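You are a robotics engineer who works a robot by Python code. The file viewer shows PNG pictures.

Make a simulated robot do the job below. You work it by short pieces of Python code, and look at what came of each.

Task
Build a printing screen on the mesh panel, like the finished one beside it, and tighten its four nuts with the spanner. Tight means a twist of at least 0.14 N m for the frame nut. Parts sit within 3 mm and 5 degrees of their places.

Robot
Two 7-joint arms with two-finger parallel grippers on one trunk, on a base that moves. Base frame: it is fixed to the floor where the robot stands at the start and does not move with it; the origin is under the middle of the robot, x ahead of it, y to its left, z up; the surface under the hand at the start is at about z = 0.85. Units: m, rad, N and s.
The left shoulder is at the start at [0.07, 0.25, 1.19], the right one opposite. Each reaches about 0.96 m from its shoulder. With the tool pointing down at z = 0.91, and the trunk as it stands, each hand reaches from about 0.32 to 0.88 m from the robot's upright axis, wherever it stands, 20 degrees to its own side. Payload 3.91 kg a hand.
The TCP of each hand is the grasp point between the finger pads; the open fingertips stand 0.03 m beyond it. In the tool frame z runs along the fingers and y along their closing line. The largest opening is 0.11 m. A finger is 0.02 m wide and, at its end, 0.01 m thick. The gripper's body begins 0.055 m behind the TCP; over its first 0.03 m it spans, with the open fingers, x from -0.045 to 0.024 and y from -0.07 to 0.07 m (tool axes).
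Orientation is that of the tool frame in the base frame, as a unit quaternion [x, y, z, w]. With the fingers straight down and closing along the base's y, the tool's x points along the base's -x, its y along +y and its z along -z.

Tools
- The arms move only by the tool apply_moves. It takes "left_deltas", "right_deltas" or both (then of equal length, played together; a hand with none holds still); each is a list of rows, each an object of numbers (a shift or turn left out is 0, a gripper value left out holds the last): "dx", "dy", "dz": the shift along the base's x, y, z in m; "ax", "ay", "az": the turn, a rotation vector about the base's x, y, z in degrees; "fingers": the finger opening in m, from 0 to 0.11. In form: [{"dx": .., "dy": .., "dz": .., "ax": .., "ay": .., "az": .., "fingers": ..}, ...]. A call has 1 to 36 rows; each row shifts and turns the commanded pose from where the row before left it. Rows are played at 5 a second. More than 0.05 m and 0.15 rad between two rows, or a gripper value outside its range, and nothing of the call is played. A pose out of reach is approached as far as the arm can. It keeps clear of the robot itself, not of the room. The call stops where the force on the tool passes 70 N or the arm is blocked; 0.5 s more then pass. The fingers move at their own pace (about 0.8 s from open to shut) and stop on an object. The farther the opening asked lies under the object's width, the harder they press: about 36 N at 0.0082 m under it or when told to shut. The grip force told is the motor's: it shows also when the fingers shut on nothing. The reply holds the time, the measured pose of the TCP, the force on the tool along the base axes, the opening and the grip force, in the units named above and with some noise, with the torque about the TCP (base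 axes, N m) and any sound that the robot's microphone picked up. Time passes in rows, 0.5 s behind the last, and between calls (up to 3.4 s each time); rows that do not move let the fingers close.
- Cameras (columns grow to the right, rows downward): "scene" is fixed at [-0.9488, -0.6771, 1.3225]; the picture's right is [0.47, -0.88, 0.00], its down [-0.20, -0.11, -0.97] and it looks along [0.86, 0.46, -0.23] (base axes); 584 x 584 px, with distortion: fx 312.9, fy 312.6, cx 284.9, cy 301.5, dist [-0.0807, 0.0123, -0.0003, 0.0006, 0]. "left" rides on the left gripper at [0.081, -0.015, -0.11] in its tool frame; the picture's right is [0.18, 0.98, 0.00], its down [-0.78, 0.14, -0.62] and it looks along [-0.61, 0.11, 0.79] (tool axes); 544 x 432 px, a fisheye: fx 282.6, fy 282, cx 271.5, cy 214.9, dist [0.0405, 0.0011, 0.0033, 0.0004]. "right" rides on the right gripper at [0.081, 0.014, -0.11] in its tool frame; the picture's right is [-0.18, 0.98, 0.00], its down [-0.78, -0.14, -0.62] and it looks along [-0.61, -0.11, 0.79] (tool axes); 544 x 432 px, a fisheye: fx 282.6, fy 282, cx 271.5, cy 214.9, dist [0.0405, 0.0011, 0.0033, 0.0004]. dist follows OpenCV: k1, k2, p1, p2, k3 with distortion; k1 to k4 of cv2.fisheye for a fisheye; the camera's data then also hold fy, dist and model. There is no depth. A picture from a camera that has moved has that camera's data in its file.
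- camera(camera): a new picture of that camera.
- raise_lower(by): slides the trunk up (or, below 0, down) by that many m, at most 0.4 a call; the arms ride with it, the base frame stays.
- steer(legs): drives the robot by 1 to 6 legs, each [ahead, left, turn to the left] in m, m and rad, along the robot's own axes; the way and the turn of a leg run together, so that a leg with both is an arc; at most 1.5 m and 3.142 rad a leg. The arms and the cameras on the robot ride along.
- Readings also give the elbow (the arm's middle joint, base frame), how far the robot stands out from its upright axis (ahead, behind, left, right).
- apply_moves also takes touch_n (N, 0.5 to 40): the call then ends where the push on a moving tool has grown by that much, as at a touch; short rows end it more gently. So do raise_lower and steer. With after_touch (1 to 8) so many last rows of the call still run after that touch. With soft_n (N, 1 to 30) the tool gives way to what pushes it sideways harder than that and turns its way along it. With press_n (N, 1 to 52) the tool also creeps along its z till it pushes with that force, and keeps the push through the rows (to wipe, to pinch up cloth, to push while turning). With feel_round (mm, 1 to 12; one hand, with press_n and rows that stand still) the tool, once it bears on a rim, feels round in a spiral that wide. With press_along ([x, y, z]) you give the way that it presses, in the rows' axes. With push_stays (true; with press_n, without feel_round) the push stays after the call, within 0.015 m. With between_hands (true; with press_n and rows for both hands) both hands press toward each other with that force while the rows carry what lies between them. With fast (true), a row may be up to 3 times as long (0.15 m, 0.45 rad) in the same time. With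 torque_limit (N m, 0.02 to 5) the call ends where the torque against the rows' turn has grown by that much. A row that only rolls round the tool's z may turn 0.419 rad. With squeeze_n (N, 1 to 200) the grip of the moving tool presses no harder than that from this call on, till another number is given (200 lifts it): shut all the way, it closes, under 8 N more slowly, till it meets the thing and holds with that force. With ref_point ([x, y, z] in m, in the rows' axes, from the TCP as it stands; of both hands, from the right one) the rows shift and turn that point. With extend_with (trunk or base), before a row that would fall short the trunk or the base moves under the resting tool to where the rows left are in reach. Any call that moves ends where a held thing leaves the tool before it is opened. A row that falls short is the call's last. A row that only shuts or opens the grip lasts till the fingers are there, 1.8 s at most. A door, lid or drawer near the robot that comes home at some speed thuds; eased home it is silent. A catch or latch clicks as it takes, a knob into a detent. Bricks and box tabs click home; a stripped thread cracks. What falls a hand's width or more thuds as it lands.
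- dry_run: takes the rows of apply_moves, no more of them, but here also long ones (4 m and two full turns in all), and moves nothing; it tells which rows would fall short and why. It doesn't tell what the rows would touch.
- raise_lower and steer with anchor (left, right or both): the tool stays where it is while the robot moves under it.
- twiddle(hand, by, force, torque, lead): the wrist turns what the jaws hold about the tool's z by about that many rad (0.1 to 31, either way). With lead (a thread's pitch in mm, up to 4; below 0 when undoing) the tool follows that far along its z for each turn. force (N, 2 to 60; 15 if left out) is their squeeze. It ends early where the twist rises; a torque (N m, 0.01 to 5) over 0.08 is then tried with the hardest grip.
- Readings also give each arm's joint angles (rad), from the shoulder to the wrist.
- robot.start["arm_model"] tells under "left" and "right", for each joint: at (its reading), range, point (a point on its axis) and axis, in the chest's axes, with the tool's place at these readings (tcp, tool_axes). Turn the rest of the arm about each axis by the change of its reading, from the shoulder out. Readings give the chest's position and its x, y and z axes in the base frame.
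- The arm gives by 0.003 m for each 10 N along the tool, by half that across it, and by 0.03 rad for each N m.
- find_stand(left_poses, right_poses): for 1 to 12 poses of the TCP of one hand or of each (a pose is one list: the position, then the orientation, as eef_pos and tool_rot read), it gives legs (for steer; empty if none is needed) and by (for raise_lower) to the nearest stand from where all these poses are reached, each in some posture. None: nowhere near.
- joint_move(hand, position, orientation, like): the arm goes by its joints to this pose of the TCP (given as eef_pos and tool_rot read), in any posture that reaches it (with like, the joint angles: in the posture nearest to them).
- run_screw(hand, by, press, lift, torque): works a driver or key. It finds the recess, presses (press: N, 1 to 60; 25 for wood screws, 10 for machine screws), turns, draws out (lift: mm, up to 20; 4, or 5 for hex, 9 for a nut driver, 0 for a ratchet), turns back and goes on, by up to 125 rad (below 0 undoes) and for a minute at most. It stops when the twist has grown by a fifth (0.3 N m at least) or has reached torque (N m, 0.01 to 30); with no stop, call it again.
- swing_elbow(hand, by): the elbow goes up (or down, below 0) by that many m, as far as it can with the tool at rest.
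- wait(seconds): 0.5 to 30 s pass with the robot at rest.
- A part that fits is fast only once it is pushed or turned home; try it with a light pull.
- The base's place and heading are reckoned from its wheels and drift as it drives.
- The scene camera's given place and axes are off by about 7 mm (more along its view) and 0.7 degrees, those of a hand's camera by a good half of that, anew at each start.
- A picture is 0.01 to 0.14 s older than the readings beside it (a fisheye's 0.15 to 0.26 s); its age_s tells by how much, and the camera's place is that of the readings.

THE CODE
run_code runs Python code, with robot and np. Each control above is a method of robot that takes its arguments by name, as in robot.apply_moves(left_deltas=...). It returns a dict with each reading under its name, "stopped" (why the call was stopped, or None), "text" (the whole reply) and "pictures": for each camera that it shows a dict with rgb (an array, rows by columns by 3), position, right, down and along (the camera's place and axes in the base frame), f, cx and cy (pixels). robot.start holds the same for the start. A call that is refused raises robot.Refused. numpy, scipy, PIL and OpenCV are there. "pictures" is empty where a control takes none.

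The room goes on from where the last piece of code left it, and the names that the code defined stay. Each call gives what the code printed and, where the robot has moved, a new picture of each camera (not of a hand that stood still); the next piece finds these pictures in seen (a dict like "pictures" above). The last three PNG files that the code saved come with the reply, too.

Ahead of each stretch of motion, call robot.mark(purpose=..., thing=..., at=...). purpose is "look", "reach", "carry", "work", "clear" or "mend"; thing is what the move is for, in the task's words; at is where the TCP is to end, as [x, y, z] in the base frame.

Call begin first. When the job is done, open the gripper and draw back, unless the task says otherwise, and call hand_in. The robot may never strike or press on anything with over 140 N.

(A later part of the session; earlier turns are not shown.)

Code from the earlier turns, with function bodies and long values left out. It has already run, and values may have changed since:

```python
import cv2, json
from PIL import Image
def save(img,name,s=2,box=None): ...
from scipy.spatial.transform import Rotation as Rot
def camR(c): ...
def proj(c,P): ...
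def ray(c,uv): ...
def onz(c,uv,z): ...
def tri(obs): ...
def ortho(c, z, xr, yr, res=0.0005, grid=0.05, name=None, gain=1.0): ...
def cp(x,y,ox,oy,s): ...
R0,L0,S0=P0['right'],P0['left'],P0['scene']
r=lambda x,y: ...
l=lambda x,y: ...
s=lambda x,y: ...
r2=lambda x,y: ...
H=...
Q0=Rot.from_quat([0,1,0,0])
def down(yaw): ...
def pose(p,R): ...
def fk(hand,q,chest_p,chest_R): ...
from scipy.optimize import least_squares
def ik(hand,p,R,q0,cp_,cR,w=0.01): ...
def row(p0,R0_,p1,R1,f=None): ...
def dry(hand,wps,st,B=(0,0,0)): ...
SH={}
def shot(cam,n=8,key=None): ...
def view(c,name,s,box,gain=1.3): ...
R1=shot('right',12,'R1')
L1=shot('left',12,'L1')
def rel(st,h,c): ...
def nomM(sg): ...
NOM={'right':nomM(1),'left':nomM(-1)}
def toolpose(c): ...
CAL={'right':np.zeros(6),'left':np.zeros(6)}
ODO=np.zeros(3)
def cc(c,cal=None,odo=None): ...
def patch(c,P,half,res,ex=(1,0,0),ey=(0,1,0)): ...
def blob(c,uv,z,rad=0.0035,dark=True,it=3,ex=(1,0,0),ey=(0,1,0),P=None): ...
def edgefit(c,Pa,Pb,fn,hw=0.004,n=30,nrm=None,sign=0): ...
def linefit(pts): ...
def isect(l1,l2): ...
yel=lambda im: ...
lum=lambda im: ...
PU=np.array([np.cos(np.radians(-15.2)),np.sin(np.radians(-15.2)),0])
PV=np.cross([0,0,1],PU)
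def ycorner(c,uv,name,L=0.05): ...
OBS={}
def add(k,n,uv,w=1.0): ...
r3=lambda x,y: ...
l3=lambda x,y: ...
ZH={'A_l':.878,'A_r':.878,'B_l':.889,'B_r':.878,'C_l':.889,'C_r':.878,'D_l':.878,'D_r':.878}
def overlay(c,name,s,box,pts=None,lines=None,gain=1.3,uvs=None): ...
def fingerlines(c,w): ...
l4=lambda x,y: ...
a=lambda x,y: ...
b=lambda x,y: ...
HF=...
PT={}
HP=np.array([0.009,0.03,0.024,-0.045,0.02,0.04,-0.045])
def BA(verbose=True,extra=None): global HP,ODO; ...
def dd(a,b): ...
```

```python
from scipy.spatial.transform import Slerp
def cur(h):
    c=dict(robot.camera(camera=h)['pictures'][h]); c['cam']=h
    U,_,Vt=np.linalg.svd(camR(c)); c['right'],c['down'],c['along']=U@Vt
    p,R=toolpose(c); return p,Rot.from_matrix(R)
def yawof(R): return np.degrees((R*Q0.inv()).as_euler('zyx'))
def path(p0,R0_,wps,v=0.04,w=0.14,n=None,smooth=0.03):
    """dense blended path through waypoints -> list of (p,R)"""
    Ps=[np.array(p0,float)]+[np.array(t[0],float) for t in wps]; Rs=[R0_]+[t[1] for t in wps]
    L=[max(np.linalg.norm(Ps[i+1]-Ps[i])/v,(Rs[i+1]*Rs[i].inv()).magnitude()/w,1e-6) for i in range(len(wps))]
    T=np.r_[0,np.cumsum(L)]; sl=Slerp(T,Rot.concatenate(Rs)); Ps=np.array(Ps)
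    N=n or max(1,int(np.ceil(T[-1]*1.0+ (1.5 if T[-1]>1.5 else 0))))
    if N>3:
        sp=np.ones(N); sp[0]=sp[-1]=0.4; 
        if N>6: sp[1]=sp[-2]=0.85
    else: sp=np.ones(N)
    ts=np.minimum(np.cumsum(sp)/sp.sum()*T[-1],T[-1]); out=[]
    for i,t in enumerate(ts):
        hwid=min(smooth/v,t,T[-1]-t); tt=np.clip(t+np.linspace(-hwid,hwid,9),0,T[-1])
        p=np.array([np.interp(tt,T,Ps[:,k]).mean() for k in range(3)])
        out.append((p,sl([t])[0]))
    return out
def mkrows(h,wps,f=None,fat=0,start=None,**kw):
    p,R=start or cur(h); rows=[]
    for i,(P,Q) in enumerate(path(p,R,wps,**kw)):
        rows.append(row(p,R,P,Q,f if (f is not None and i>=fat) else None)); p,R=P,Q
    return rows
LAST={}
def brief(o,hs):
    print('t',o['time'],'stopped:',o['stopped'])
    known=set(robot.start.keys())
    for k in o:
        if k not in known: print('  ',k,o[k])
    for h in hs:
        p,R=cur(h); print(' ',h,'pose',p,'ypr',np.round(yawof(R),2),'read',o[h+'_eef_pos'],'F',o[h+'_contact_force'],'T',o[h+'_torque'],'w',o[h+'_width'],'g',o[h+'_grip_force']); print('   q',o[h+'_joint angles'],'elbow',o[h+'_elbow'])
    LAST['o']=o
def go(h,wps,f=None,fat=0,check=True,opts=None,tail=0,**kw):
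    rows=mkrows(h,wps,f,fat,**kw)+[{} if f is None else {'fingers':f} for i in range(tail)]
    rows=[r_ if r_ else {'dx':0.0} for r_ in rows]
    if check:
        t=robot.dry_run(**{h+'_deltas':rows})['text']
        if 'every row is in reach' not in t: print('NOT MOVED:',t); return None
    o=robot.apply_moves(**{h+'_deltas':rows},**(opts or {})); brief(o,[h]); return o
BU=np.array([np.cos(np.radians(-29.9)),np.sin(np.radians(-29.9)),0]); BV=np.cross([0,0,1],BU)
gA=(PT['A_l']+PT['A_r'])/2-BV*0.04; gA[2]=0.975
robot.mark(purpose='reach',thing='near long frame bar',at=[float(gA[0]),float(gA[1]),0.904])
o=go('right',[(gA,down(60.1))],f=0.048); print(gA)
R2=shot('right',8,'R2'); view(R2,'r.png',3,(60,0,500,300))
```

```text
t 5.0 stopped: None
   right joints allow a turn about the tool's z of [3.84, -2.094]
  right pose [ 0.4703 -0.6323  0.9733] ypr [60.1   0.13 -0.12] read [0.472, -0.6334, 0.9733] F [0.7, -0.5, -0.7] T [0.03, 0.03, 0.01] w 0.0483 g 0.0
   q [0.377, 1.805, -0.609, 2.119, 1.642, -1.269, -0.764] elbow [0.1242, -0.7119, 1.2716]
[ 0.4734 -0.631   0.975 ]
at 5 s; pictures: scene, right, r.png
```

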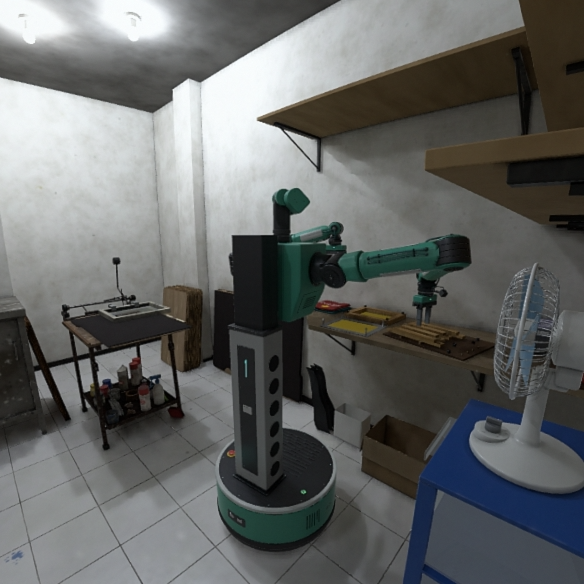

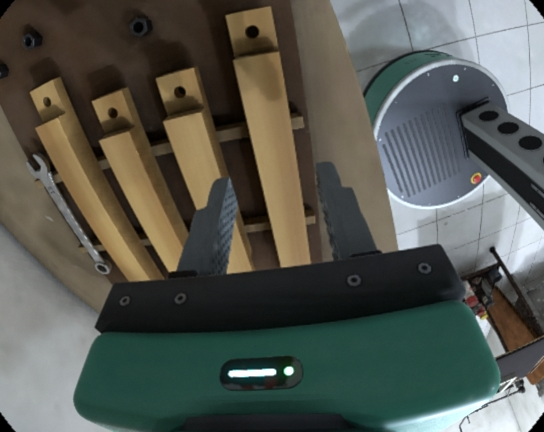

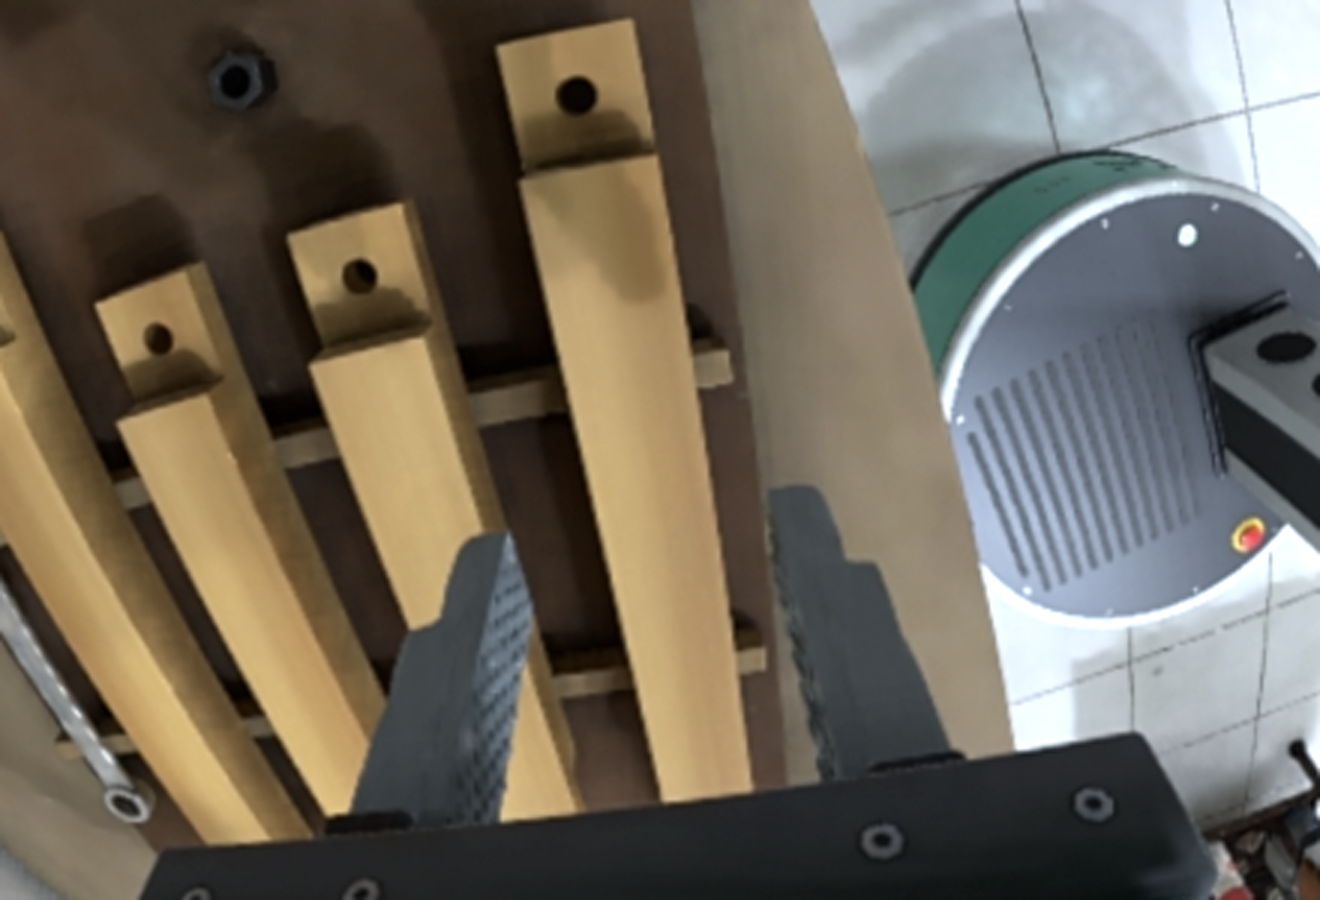

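```python
old=R2; R2=shot('right',8,'R2'); print(cur('right')[0], np.abs(old['rgbf']-R2['rgbf']).mean())
def auto(k,names,rad=0.004,dark=True,w=1.0):
    c=cc(SH[k])
    for n in names:
        uv,d=blob(c,None,None,rad,dark,P=PT[n]); print(k,n,'shift',np.round(uv-proj(c,PT[n])[0],2),'dia',round(d,4)); add(k,n,uv,w)
auto('R2',['A_r','B_r','C_r','D_r'])
r5=lambda x,y: cp(x,y,60,0,3)
HF+= [('right','tip',(1,-1,0.0483),r5(509,533)),('right','tip',(1,1,0.0483),r5(769,490))]
BA()
for a_,b_ in (('A_l','A_r'),('B_l','B_r'),('C_l','C_r'),('D_l','D_r'),('yNL','yNR'),('yFL','yFR'),('yFR','yNR'),('yFL','yNL')): print(a_,b_,dd(a_,b_))
def barlines(cen,ax,L,z0,z1,wid=0.03,up=(0,0,1)):
    ax=np.array(ax); n=np.cross(up,ax); up=np.array(up); cen=np.array([cen[0],cen[1],0])
    def rect(a,b,z): return [cen+ax*s_+n*t_*wid/2+up*z for s_,t_ in ((a,1),(b,1),(b,-1),(a,-1),(a,1))]
    return [rect(-L/2+0.015,L/2-0.015,z1),rect(-L/2-0.015,-L/2+0.015,(z0+z1)/2),rect(-L/2-0.015,L/2+0.015,z0)]
zt=PT['B_l'][2]; zm=PT['A_l'][2]
ls=sum([barlines((PT[b+'_l']+PT[b+'_r'])/2,BV,L,2*zm-zt,zt) for b,L in (('A',.25),('B',.19),('C',.19),('D',.25))],[])
overlay(cc(R2),'r.png',4,(10,0,340,290),lines=ls)
```

```text
[ 0.4703 -0.6323  0.9733] 0.3773829
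R2 A_r shift [ 2.43 -2.01] dia 0.0088
R2 B_r shift [ 2.22 -2.11] dia 0.0089
R2 C_r shift [ 2.69 -1.81] dia 0.0086
R2 D_r shift [ 2.4  -1.91] dia 0.0087
L0 yNR(-0.1,0.1) yNL(-0.2,0.1) yFR(-0.2,0.2) sNR(0.1,-0.6) sNL(-0.0,0.0) sFR(-0.2,-0.1) mNR(-0.3,-0.0)
L1 yFR(1.2,-0.1) yFL(-0.0,0.0) B_l(0.0,0.1) C_l(-0.0,-0.0) D_l(0.2,-0.1) sFR(0.2,0.0) sFL(0.1,-0.1) mNR(0.3,-0.1)
R0 A_l(0.2,0.0) A_r(-0.1,-0.2) B_l(0.1,0.1) B_r(-0.1,0.1) C_l(0.0,0.1) D_l(-0.1,0.1) D_r(-0.2,0.1) yNR(0.5,-0.3) yNL(0.6,-0.1) yFL(0.0,-0.0) sNR(-0.1,0.5) sNL(0.0,-0.0) sFR(0.2,-0.2) sFL(-0.1,0.2) mNR(0.2,0.2) C_r(0.3,0.1)
R1 A_l(-0.3,-0.0) A_r(-0.0,-0.1) B_l(-0.1,-0.1) B_r(-0.0,-0.1) C_r(0.2,-0.2) D_r(0.3,-0.0) yFR(-0.3,-0.1) yNR(-0.3,0.2) sFR(-0.1,0.2) mNR(-0.2,-0.0)
R2 A_r(-0.1,0.1) B_r(-0.0,0.1) C_r(-0.1,-0.1) D_r(0.0,-0.1)
right hand [[0.3, 0.7], [0.7, 0.4], [0.5, 0.5], [0.8, 2.3], [-0.1, -0.9], [-0.0, -0.6], [0.1, 0.2], [-0.0, 0.3], [1.3, -0.5], [-0.9, 0.7]]
left hand [[0.2, -0.2], [0.5, -1.0], [-0.1, -0.7], [-0.4, -0.1], [-0.1, 0.1], [0.0, 0.2], [-0.0, -0.0], [-0.0, -0.1]]
right [ 0.0035 -0.0008 -0.0001  0.0031  0.0076  0.0005] [0.0005 0.0003 0.0011 0.0013 0.0014 0.0018]
left [-0.006  -0.0001  0.0065  0.005   0.0029 -0.0009] [0.0005 0.0003 0.0011 0.0013 0.0027 0.0015]
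odo [ 0.001   0.0033 -0.0019] hp [ 0.0095  0.0297  0.0227 -0.0627  0.0249  0.0453 -0.0627]
A_l [ 0.5544 -0.488   0.8798] [0.0006 0.0007 0.0013]
A_r [ 0.4293 -0.7049  0.8798] [0.0002 0.0003 0.0013]
B_l [ 0.5912 -0.5441  0.8926] [0.0006 0.0004 0.0013]
B_r [ 0.4964 -0.709   0.8798] [0.0003 0.0003 0.0013]
C_l [ 0.6427 -0.5744  0.8925] [0.0008 0.0006 0.0013]
C_r [ 0.5488 -0.739   0.8798] [0.0005 0.0004 0.0013]
D_l [ 0.7094 -0.5787  0.8799] [0.0009 0.0007 0.0013]
D_r [ 0.586  -0.7953  0.8798] [0.0006 0.0006 0.0013]
mNR [ 0.7194 -0.442   0.8835] [0.001  0.0008 0.0015]
sFL [ 0.7403 -0.1895  0.8816] [0.0016 0.0011 0.0027]
sFR [ 0.6752 -0.43    0.8833] [0.0011 0.001  0.0017]
sNL [ 0.5573 -0.1375  0.8833] [0.0013 0.0012 0.0021]
sNR [ 0.4915 -0.3805  0.8822] [0.0013 0.0012 0.002 ]
yFL [ 0.7218 -0.201   0.8477] [0.001  0.0006 0.0013]
yFR [ 0.6647 -0.4113  0.8479] [0.0008 0.0009 0.0014]
yNL [ 0.5684 -0.1578  0.8476] [0.001  0.0008 0.0014]
yNR [ 0.5111 -0.3693  0.8477] [0.0007 0.0008 0.0013]
A_l A_r (np.float64(0.2504), np.float64(60.02))
B_l B_r (np.float64(0.1901), np.float64(60.11))
C_l C_r (np.float64(0.1896), np.float64(60.3))
D_l D_r (np.float64(0.2493), np.float64(60.32))
yNL yNR (np.float64(0.2192), np.float64(74.83))
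yFL yFR (np.float64(0.2179), np.float64(74.81))
yFR yNR (np.float64(0.1593), np.float64(-15.26))
yFL yNL (np.float64(0.1594), np.float64(-15.73))
at 5 s; pictures: r.png
```

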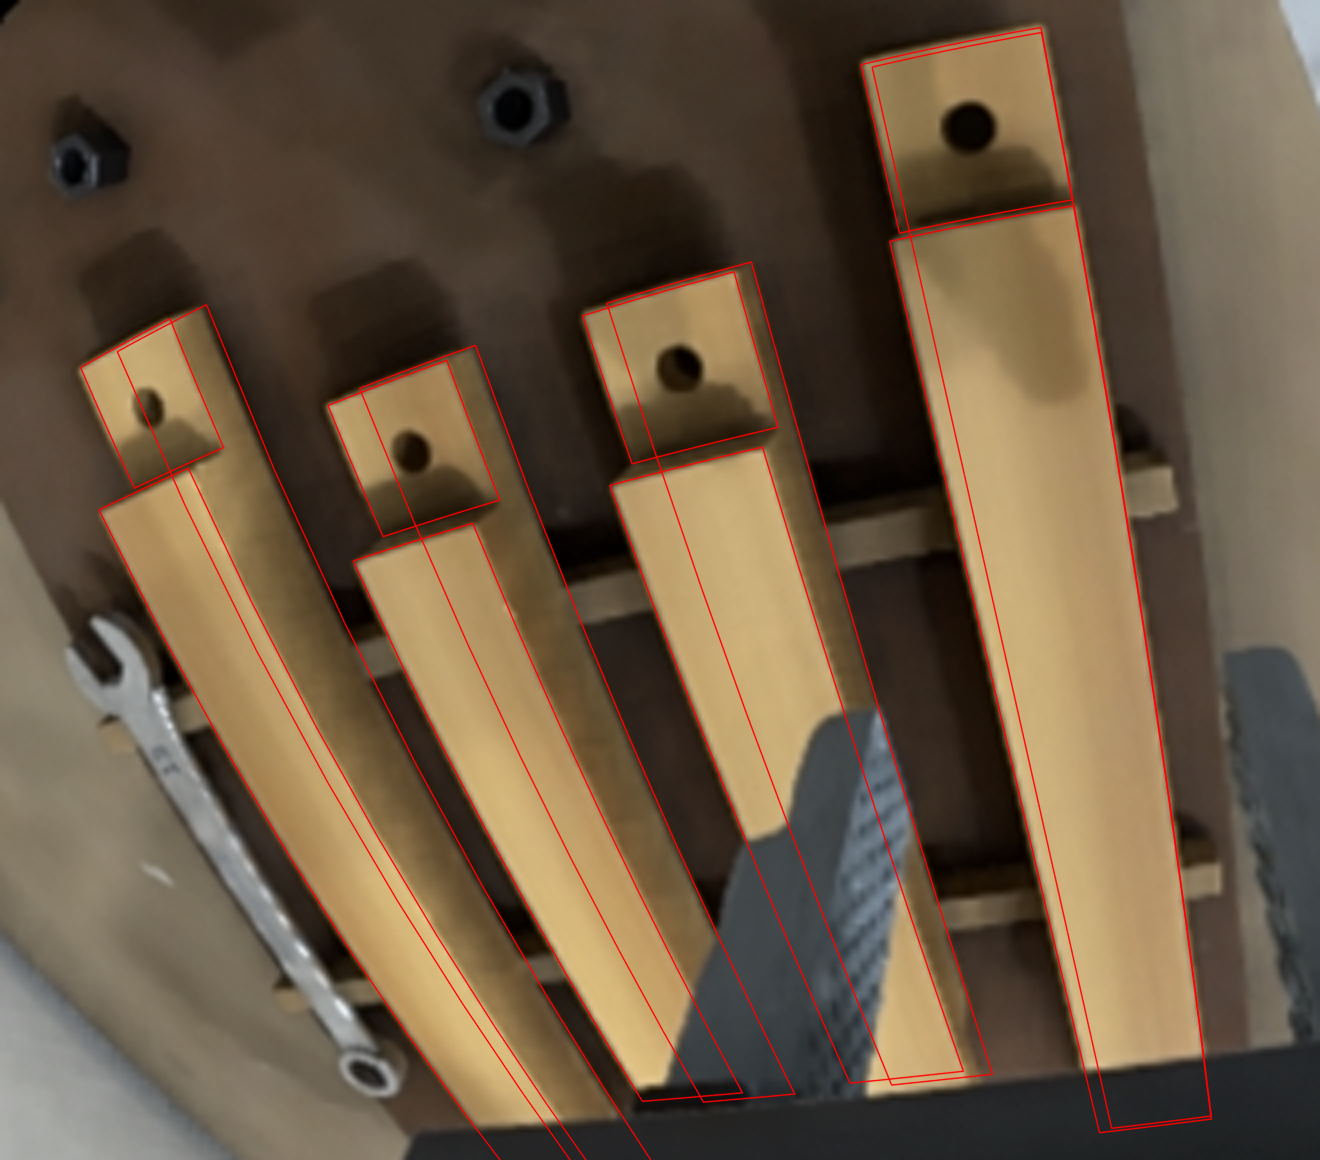

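```python
BU=np.array([np.cos(np.radians(-29.9)),np.sin(np.radians(-29.9)),0]); BV=np.cross([0,0,1],BU)
gA=PT['A_r']+BV*0.083; gA[2]=0.902
robot.mark(purpose='reach',thing='near long frame bar',at=[float(a) for a in gA])
o=go('right',[(gA,down(60.05))],v=0.03); print(gA)
R3=shot('right',4,'R3')
p,R=cur('right'); print('err',R.inv().apply(gA-p))
if np.abs(R.inv().apply(gA-p))[1]<0.0015:
    o=robot.apply_moves(right_deltas=[{'fingers':0.015}]); brief(o,['right'])
```

```text
t 6.9 stopped: None
   right joints allow a turn about the tool's z of [3.665, -2.269]
  right pose [ 0.4705 -0.6322  0.9054] ypr [59.86  0.04 -0.12] read [0.472, -0.6325, 0.9039] F [0.3, 0.2, 0.6] T [0.03, -0.01, 0.01] w 0.0483 g 0.0
   q [0.3, 1.714, -0.681, 2.089, 1.499, -1.175, -0.726] elbow [0.1382, -0.7174, 1.2403]
[ 0.4707 -0.6329  0.902 ]
err [ 0.0005 -0.0005  0.0034]
t 7.8 stopped: None
   left_mean force [0.29, 0.43, 0.03]
   right_mean force [0.03, -0.06, 0.05]
   right joints allow a turn about the tool's z of [3.665, -2.269]
  right pose [ 0.4697 -0.633   0.9033] ypr [59.99 -0.02  0.25] read [0.4715, -0.6325, 0.9038] F [-0.6, -0.3, -0.3] T [0.03, -0.01, 0.03] w 0.029 g 36.0
   q [0.3, 1.717, -0.684, 2.089, 1.504, -1.166, -0.731] elbow [0.1366, -0.718, 1.242]
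at 8 s; pictures: scene, right
```

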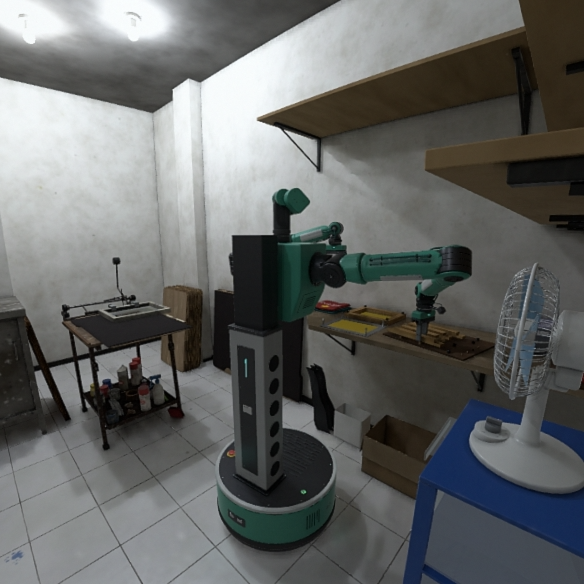

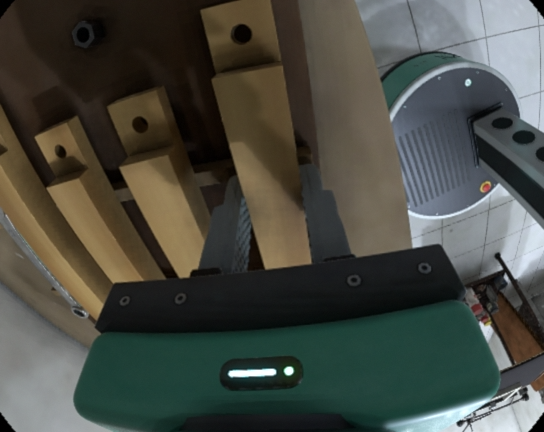

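```python
R4=shot('right',8,'R4'); print(cur('right')[0])
auto('R3',['A_r','B_r','C_r']); auto('R4',['B_r','C_r'])
BA()
def barpose(c,cen,yaw,zt,xs,hw=0.003,wid=0.03):
    """fit both top edges; xs range along the axis from cen"""
    ax=np.array([np.cos(np.radians(yaw)),np.sin(np.radians(yaw)),0]); n=np.cross([0,0,1],ax); cen=np.array([cen[0],cen[1],zt]); out=[]
    for sg in (1,-1):
        pts=edgefit(c,cen+ax*xs[0]+n*sg*wid/2,cen+ax*xs[1]+n*sg*wid/2,lum,hw=hw,n=20,sign=-sg)
        m,d,e=linefit(pts); d=d*np.sign(d@ax); off=(m-cen)@n-((m-cen)@ax)*(d@n)/(d@ax)
        out.append((off,np.degrees(np.arctan2(d[1],d[0])),e))
    return np.array(out)
for k in ('R2','R3','R4'):
    c=cc(SH[k]); p,R=toolpose(SH[k]); uv,d=blob(c,None,None,0.0044,P=PT['A_r']); h=onz(c,uv,PT['A_r'][2])[0]
    print(k,'hole',h,d,'in tool',R.T@(h-p)); print(barpose(c,h,60.05,PT['B_l'][2],(0.02,0.075 if k!='R2' else 0.18)))
```

```text
[ 0.4697 -0.633   0.9033]
R3 A_r shift [ 1.41 -0.93] dia 0.0092
R3 B_r shift [-1.87  1.59] dia 0.0095
R3 C_r shift [-2.46  2.65] dia 0.0091
R4 B_r shift [-1.43 -1.07] dia 0.0091
R4 C_r shift [-0.22 -0.36] dia 0.0088
L0 yNR(-0.0,0.1) yNL(-0.2,0.1) yFR(-0.1,0.1) sNR(0.1,-0.5) sNL(-0.0,0.0) sFR(-0.2,-0.1) mNR(-0.3,-0.1)
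L1 yFR(1.0,-0.1) yFL(-0.1,-0.0) B_l(-0.0,0.1) C_l(-0.0,-0.0) D_l(0.1,-0.2) sFR(0.1,0.0) sFL(0.1,-0.2) mNR(0.3,-0.1)
R0 A_l(0.2,0.0) A_r(-0.2,-0.5) B_l(0.1,0.0) B_r(-0.3,0.3) C_l(0.0,0.1) D_l(-0.0,0.2) D_r(-0.2,0.1) yNR(0.4,-0.4) yNL(0.6,-0.1) yFL(0.2,0.1) sNR(-0.1,0.4) sNL(0.0,-0.0) sFR(0.2,-0.1) sFL(-0.2,0.2) mNR(0.2,0.3) C_r(0.3,0.0)
R1 A_l(-0.3,-0.0) A_r(0.0,-0.3) B_l(-0.1,-0.2) B_r(-0.2,0.2) C_r(0.2,-0.2) D_r(0.4,-0.1) yFR(-0.4,-0.1) yNR(-0.5,0.2) sFR(-0.1,0.2) mNR(-0.3,0.0)
R2 A_r(0.3,-0.2) B_r(-0.7,0.0) C_r(-0.3,-0.0) D_r(-0.1,-0.0)
R3 A_r(-0.9,0.3) B_r(0.6,-1.6) C_r(1.9,-2.5)
R4 B_r(0.1,1.1) C_r(-0.3,0.5)
right hand [[0.1, 0.6], [0.4, 0.2], [0.8, 0.3], [1.0, 2.0], [-0.1, -0.9], [-0.0, -0.6], [0.1, 0.2], [-0.0, 0.3], [1.2, -0.7], [-0.7, 0.6]]
left hand [[0.1, -0.2], [0.4, -1.2], [0.0, -0.6], [-0.2, -0.2], [0.0, 0.0], [0.0, 0.1], [-0.1, 0.0], [0.0, 0.0]]
right [ 0.003  -0.001   0.0001  0.0027  0.0091 -0.0003] [0.0004 0.0003 0.0011 0.0012 0.0015 0.0018]
left [-0.0064  0.0001  0.0066  0.0062  0.005  -0.0004] [0.0004 0.0003 0.0011 0.0013 0.0026 0.0015]
odo [ 0.001   0.0027 -0.0015] hp [ 0.0094  0.0297  0.0228 -0.0628  0.0246  0.0449 -0.0628]
A_l [ 0.5539 -0.4884  0.8806] [0.0006 0.0006 0.0013]
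A_r [ 0.4291 -0.7047  0.8805] [0.0003 0.0003 0.0013]
B_l [ 0.5907 -0.5443  0.893 ] [0.0007 0.0004 0.0013]
B_r [ 0.4966 -0.7091  0.8806] [0.0004 0.0003 0.0013]
C_l [ 0.6421 -0.5744  0.893 ] [0.0008 0.0006 0.0013]
C_r [ 0.5485 -0.7387  0.8806] [0.0005 0.0004 0.0013]
D_l [ 0.7086 -0.5786  0.8805] [0.001  0.0007 0.0013]
D_r [ 0.5856 -0.7946  0.8805] [0.0006 0.0006 0.0013]
mNR [ 0.7188 -0.4422  0.8836] [0.001  0.0008 0.0015]
sFL [ 0.7399 -0.1898  0.8812] [0.0016 0.0011 0.0027]
sFR [ 0.6746 -0.4303  0.8835] [0.0012 0.001  0.0017]
sNL [ 0.5569 -0.1381  0.8833] [0.0013 0.0012 0.0021]
sNR [ 0.4911 -0.3811  0.8825] [0.0013 0.0012 0.002 ]
yFL [ 0.7212 -0.2013  0.8478] [0.001  0.0006 0.0013]
yFR [ 0.6641 -0.4116  0.8481] [0.0009 0.0009 0.0014]
yNL [ 0.5679 -0.1583  0.8478] [0.001  0.0008 0.0014]
yNR [ 0.5106 -0.37    0.8479] [0.0008 0.0008 0.0013]
R2 hole [ 0.4294 -0.7047  0.8805] 0.008872710680046103 in tool [ 0.0829 -0.0007  0.093 ]
[[ 0.0152 60.0335  0.    ]
 [-0.015  60.046   0.    ]]
R3 hole [ 0.4287 -0.7045  0.8805] 0.009149250868796139 in tool [ 0.0834 -0.0002  0.0251]
[[ 0.0154 59.8056  0.    ]
 [-0.0156 60.0895  0.    ]]
R4 hole [ 0.4286 -0.7051  0.8805] 0.008828931236320796 in tool [ 0.0831 -0.0005  0.0224]
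[[ 0.0148 60.0814  0.0001]
 [-0.0152 60.2422  0.    ]]
at 8 s; pictures: none, as the robot has not moved
```

```python
for n in ('A_r','B_r','C_r'): OBS.pop(('R3',n))
for i in range(4):
    o=robot.wait(seconds=0.5); c=shot('right',2); p,R=toolpose(c)
    uv=[blob(cc(c),None,None,0.0044,P=PT[n])[0] for n in ('A_r','B_r','C_r')]
    print(o['time'],p,np.round(yawof(Rot.from_matrix(R)),2),o['right_eef_pos'],o['right_tool_rot'],np.round(uv,2).tolist(),o['robot x, y, heading'],o['chest position'])
print([OBS[('R4',n)][0] for n in ('B_r','C_r')])
```

```text
8.3 [ 0.4698 -0.633   0.9032] [59.97 -0.03  0.27] [0.4715, -0.6325, 0.9037] [-0.5, 0.866, 0.001, 0.002] [[241.13, 33.93], [139.82, 124.37], [60.49, 152.17]] [0.1626, -0.0692, -0.143] [0.1635, -0.0693, 1.1915]
8.8 [ 0.4698 -0.633   0.9032] [59.97 -0.03  0.26] [0.4716, -0.6325, 0.9037] [-0.5, 0.866, 0.001, 0.002] [[241.13, 33.94], [139.88, 124.36], [60.52, 152.16]] [0.1626, -0.0692, -0.143] [0.1635, -0.0693, 1.1915]
9.3 [ 0.4698 -0.633   0.9032] [59.97 -0.03  0.26] [0.4716, -0.6325, 0.9037] [-0.5, 0.866, 0.001, 0.002] [[241.11, 33.95], [139.89, 124.37], [60.55, 152.14]] [0.1626, -0.0692, -0.143] [0.1635, -0.0693, 1.1915]
9.8 [ 0.4698 -0.633   0.9032] [59.96 -0.03  0.26] [0.4716, -0.6325, 0.9037] [-0.5, 0.866, 0.001, 0.002] [[241.12, 33.94], [139.83, 124.39], [60.54, 152.22]] [0.1626, -0.0692, -0.143] [0.1635, -0.0693, 1.1915]
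[array([139.6504, 124.4606]), array([ 60.5035, 151.9171])]
at 10 s; pictures: scene
```

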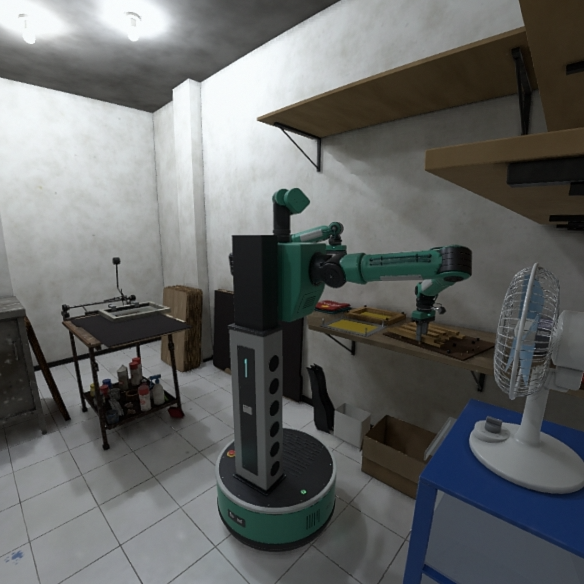

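```python
PU=np.array([np.cos(np.radians(-15.1)),np.sin(np.radians(-15.1)),0]); PV=np.cross([0,0,1],PU)
p,R=cur('right'); tA=PT['sNR']+PV*0.083; tA[2]=0.935
robot.mark(purpose='carry',thing='near long frame bar',at=[float(tA[0]),float(tA[1]),0.885])
o=go('right',[(p+[0,0,0.045],R),(tA+PU*0.04-PV*0.1+[0,0,0.015],down(72)),(tA+PU*0.038,down(74.9))],smooth=0.02)
```

```text
t 12.2 stopped: stopped in row 10 (right hand): the held thing left the tool; the commanded pose is now the measured one
   right joints allow a turn about the tool's z of [3.316, -2.793]
   stopped in row 10 (right hand) the held thing left the tool; the commanded pose is now the measured one
  right pose [ 0.5345 -0.3762  0.9462] ypr [73.14  0.   -0.24] read [0.5343, -0.3753, 0.9464] F [-0.5, -0.6, -0.6] T [0.02, -0.03, 0.0] w 0.0156 g 0.0
   q [0.906, 0.995, -0.977, 2.318, 1.316, -1.813, -0.236] elbow [0.3367, -0.6778, 1.0549]
at 12 s; pictures: scene, right
```

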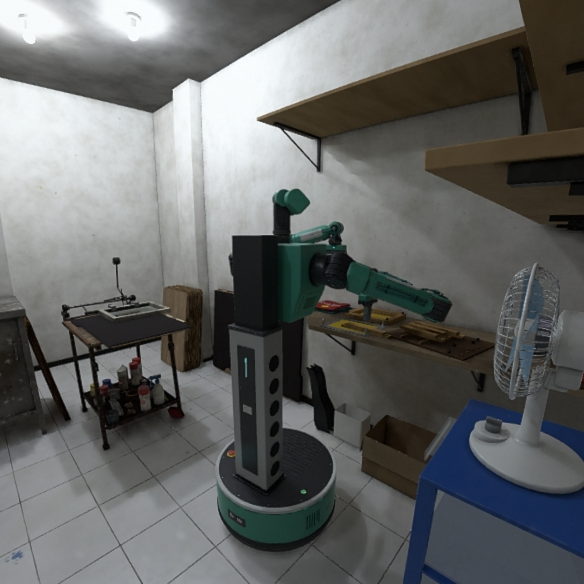

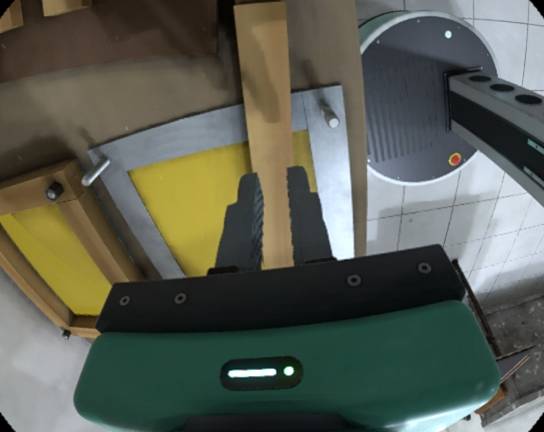

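```python
R5=shot('right',8,'R5'); print(cur('right')[0]); view(R5,'r.png',4,(20,0,400,280))
L5=shot('left',4,'L5')
```

```text
[ 0.5345 -0.3762  0.9462]
at 12 s; pictures: r.png
```

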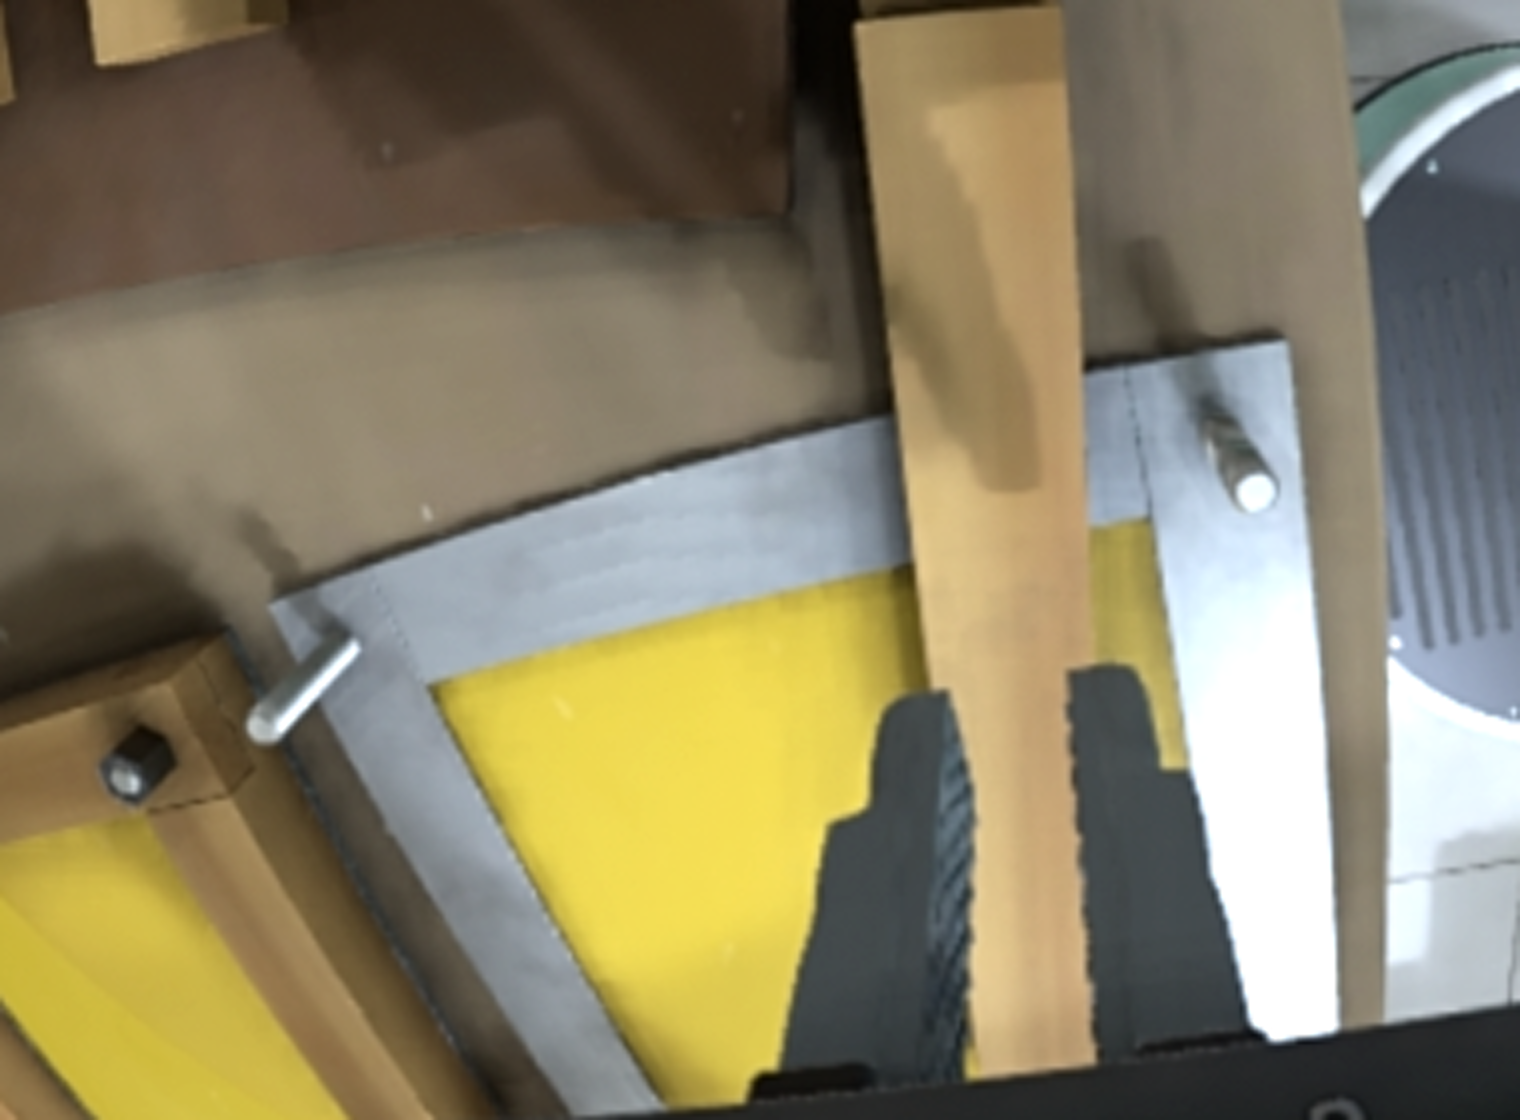

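```python
print(LAST['o']['text'])
c=cc(R5); r6=lambda x,y: cp(x,y,20,0,4)
for n,uv in (('yNR',r6(1150,517)),('yFR',r6(430,685))):
    print(n,onz(c,uv,0.848)[0],PT[n])
for n,uv in (('sNR',r6(1253,491)),('sFR',r6(262,728)),('mNR',r6(124,777))):
    print(n,onz(c,uv,0.8833)[0],PT[n])
e=[(855,25),(1060,8),(897,430),(1087,400),(925,680),(1090,660)]
for z in (0.872,0.877,0.882):
    E=onz(c,[r6(*q) for q in e],z); print(z,E[:,:2].round(4).tolist(),np.linalg.norm(E[0]-E[1]))
ims=[robot.camera(camera='scene')['pictures']['scene']['rgb'].astype(float) for i in range(8)]
save(np.clip(np.mean(ims,0)*1.8,0,255).astype(np.uint8),'s.png',9,(315,285,475,365))
view(L5,'l.png',5,(0,0,300,150))
```

```text
time: 12.2
left_eef_pos: [0.702, -0.1501, 1.1684]
left_tool_rot: [0.071, 0.997, 0.001, 0.001]
left_contact_force: [-0.1, 0.2, 0.9]
left_torque: [-0.02, -0.04, -0.02]
left_width: 0.1099
left_grip_force: 0.0
left_joint angles: [1.728, 0.278, -1.328, 1.6, -1.41, 1.848, -1.778]
left_elbow: [0.6574, 0.2068, 1.2551]
right_eef_pos: [0.5343, -0.3753, 0.9464]
right_tool_rot: [-0.596, 0.803, -0.001, -0.001]
right_contact_force: [-0.5, -0.6, -0.6]
right_torque: [0.02, -0.03, 0.0]
right_width: 0.0156
right_grip_force: 0.0
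right_joint angles: [0.906, 0.995, -0.977, 2.318, 1.316, -1.813, -0.236]
right_elbow: [0.3367, -0.6778, 1.0549]
right joints allow a turn about the tool's z of: [3.316, -2.793]
trunk travel left (down, up): [-0.626, 0.314]
robot x, y, heading: [0.1625, -0.0692, -0.143]
stands out: [0.596, 0.29, 0.41, 0.658]
chest position: [0.1621, -0.0697, 1.1898]
chest axes: [[0.9899, -0.1418, -0.0023], [0.1418, 0.9899, 0.0027], [0.0019, -0.003, 1.0]]
stopped in row 10 (right hand): the held thing left the tool; the commanded pose is now the measured one
yNR [ 0.5081 -0.3731  0.848 ] [ 0.5106 -0.37    0.8479]
yFR [ 0.6638 -0.4139  0.848 ] [ 0.6641 -0.4116  0.8481]
sNR [ 0.4895 -0.3835  0.8833] [ 0.4911 -0.3811  0.8825]
sFR [ 0.6773 -0.433   0.8833] [ 0.6746 -0.4303  0.8835]
mNR [ 0.7225 -0.4441  0.8833] [ 0.7188 -0.4422  0.8836]
0.872 [[0.5119, -0.4752], [0.4842, -0.4634], [0.5378, -0.4151], [0.5078, -0.4055], [0.5567, -0.3716], [0.5278, -0.3616]] 0.03012273984713915
0.877 [[0.5115, -0.4746], [0.4845, -0.4631], [0.5367, -0.4161], [0.5075, -0.4068], [0.5551, -0.3737], [0.527, -0.3641]] 0.029304965133736795
0.882 [[0.5111, -0.4739], [0.4849, -0.4627], [0.5356, -0.4171], [0.5072, -0.408], [0.5535, -0.3759], [0.5262, -0.3665]] 0.02848719042033444
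at 12 s; pictures: s.png, l.png
```

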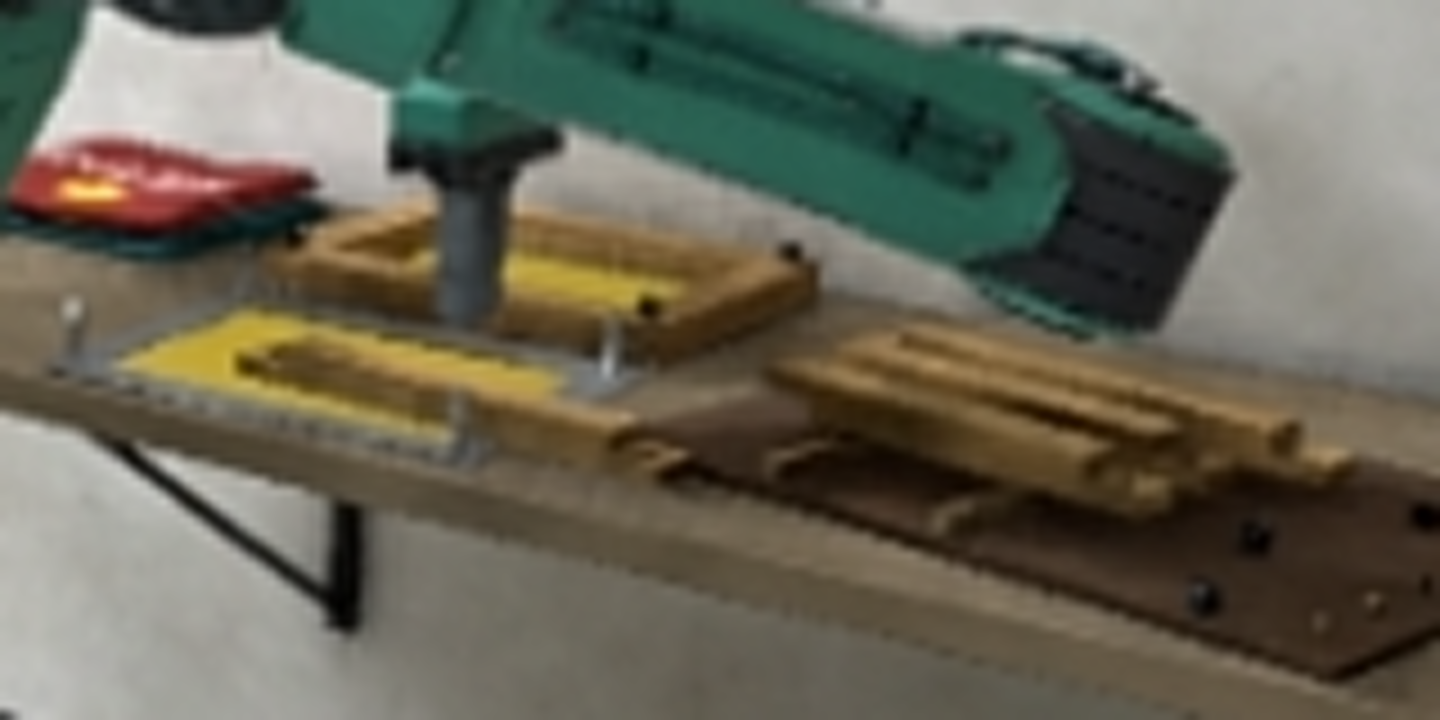

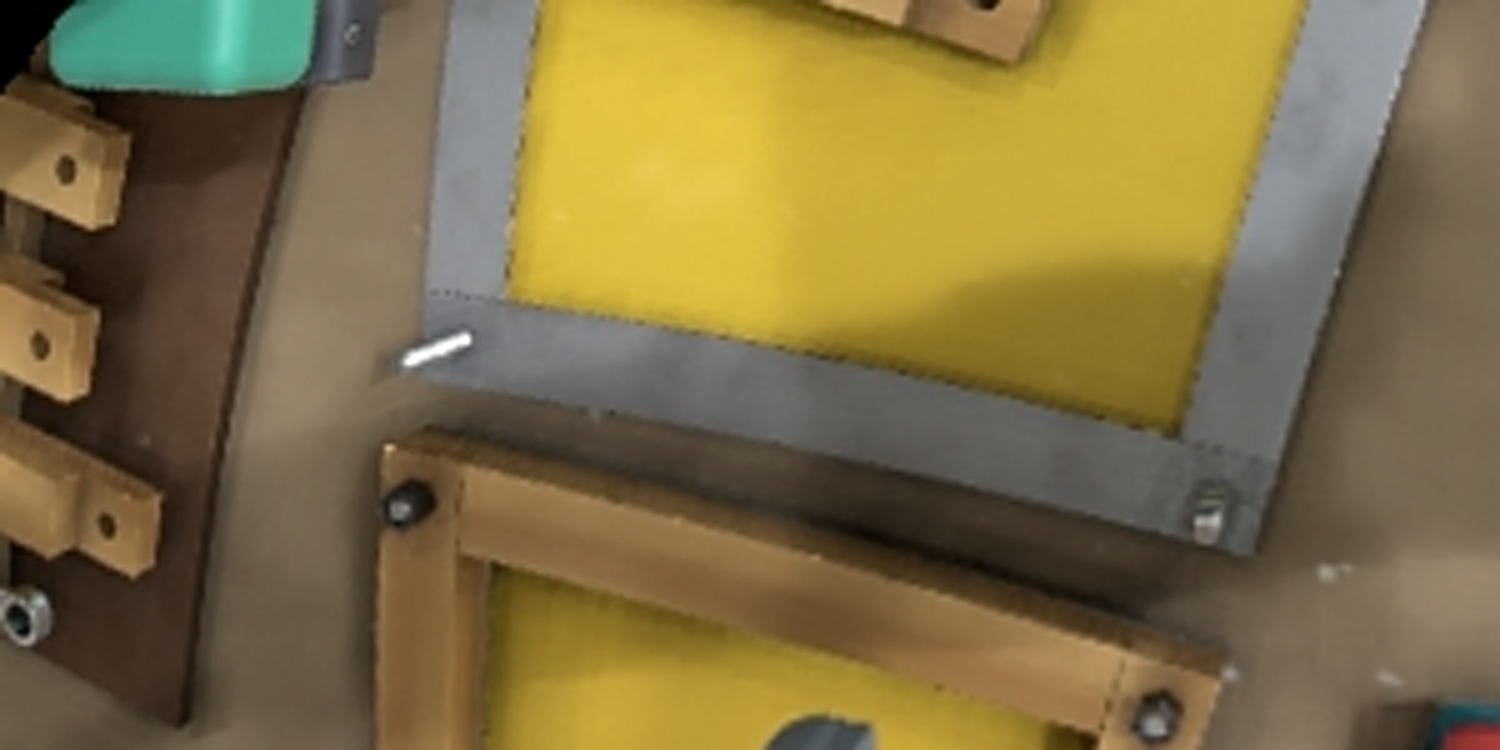

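```python
for n in ('yFR','yFL'):
    print(n,ycorner(cc(L5),OBS[('L1',n)][0],n),OBS[('L1',n)][0])
for n in ('B_l','C_l','D_l'): print(n,blob(cc(L5),None,None,0.0044,P=PT[n])[0],OBS[('L1',n)][0])
print(toolpose(L5)[0],toolpose(L1)[0])
view(R5,'r.png',12,(290,75,365,150),gain=1.0)
view(R5,'l.png',12,(35,135,145,210),gain=1.2)
c=cc(R5); sh=np.array([0.498,-0.4693,0.873])
bp=barpose(c,sh,66.6,0.873,(0.005,0.10)); print(bp)
```

```text
yFR [100.9122  59.649 ] [101.7266  60.1036]
yFL [235.3519  87.0329] [236.6519  87.7795]
B_l [16.4716 34.7795] [13.2892 33.9033]
C_l [10.4187 68.8806] [ 7.8603 69.0981]
D_l [ 23.2446 103.9964] [ 21.1266 104.9413]
[ 0.7036 -0.1506  1.1699] [ 0.7059 -0.148   1.1663]
[[ 0.0153 66.8749  0.0001]
 [-0.0152 67.0594  0.    ]]
at 12 s; pictures: r.png, l.png
```

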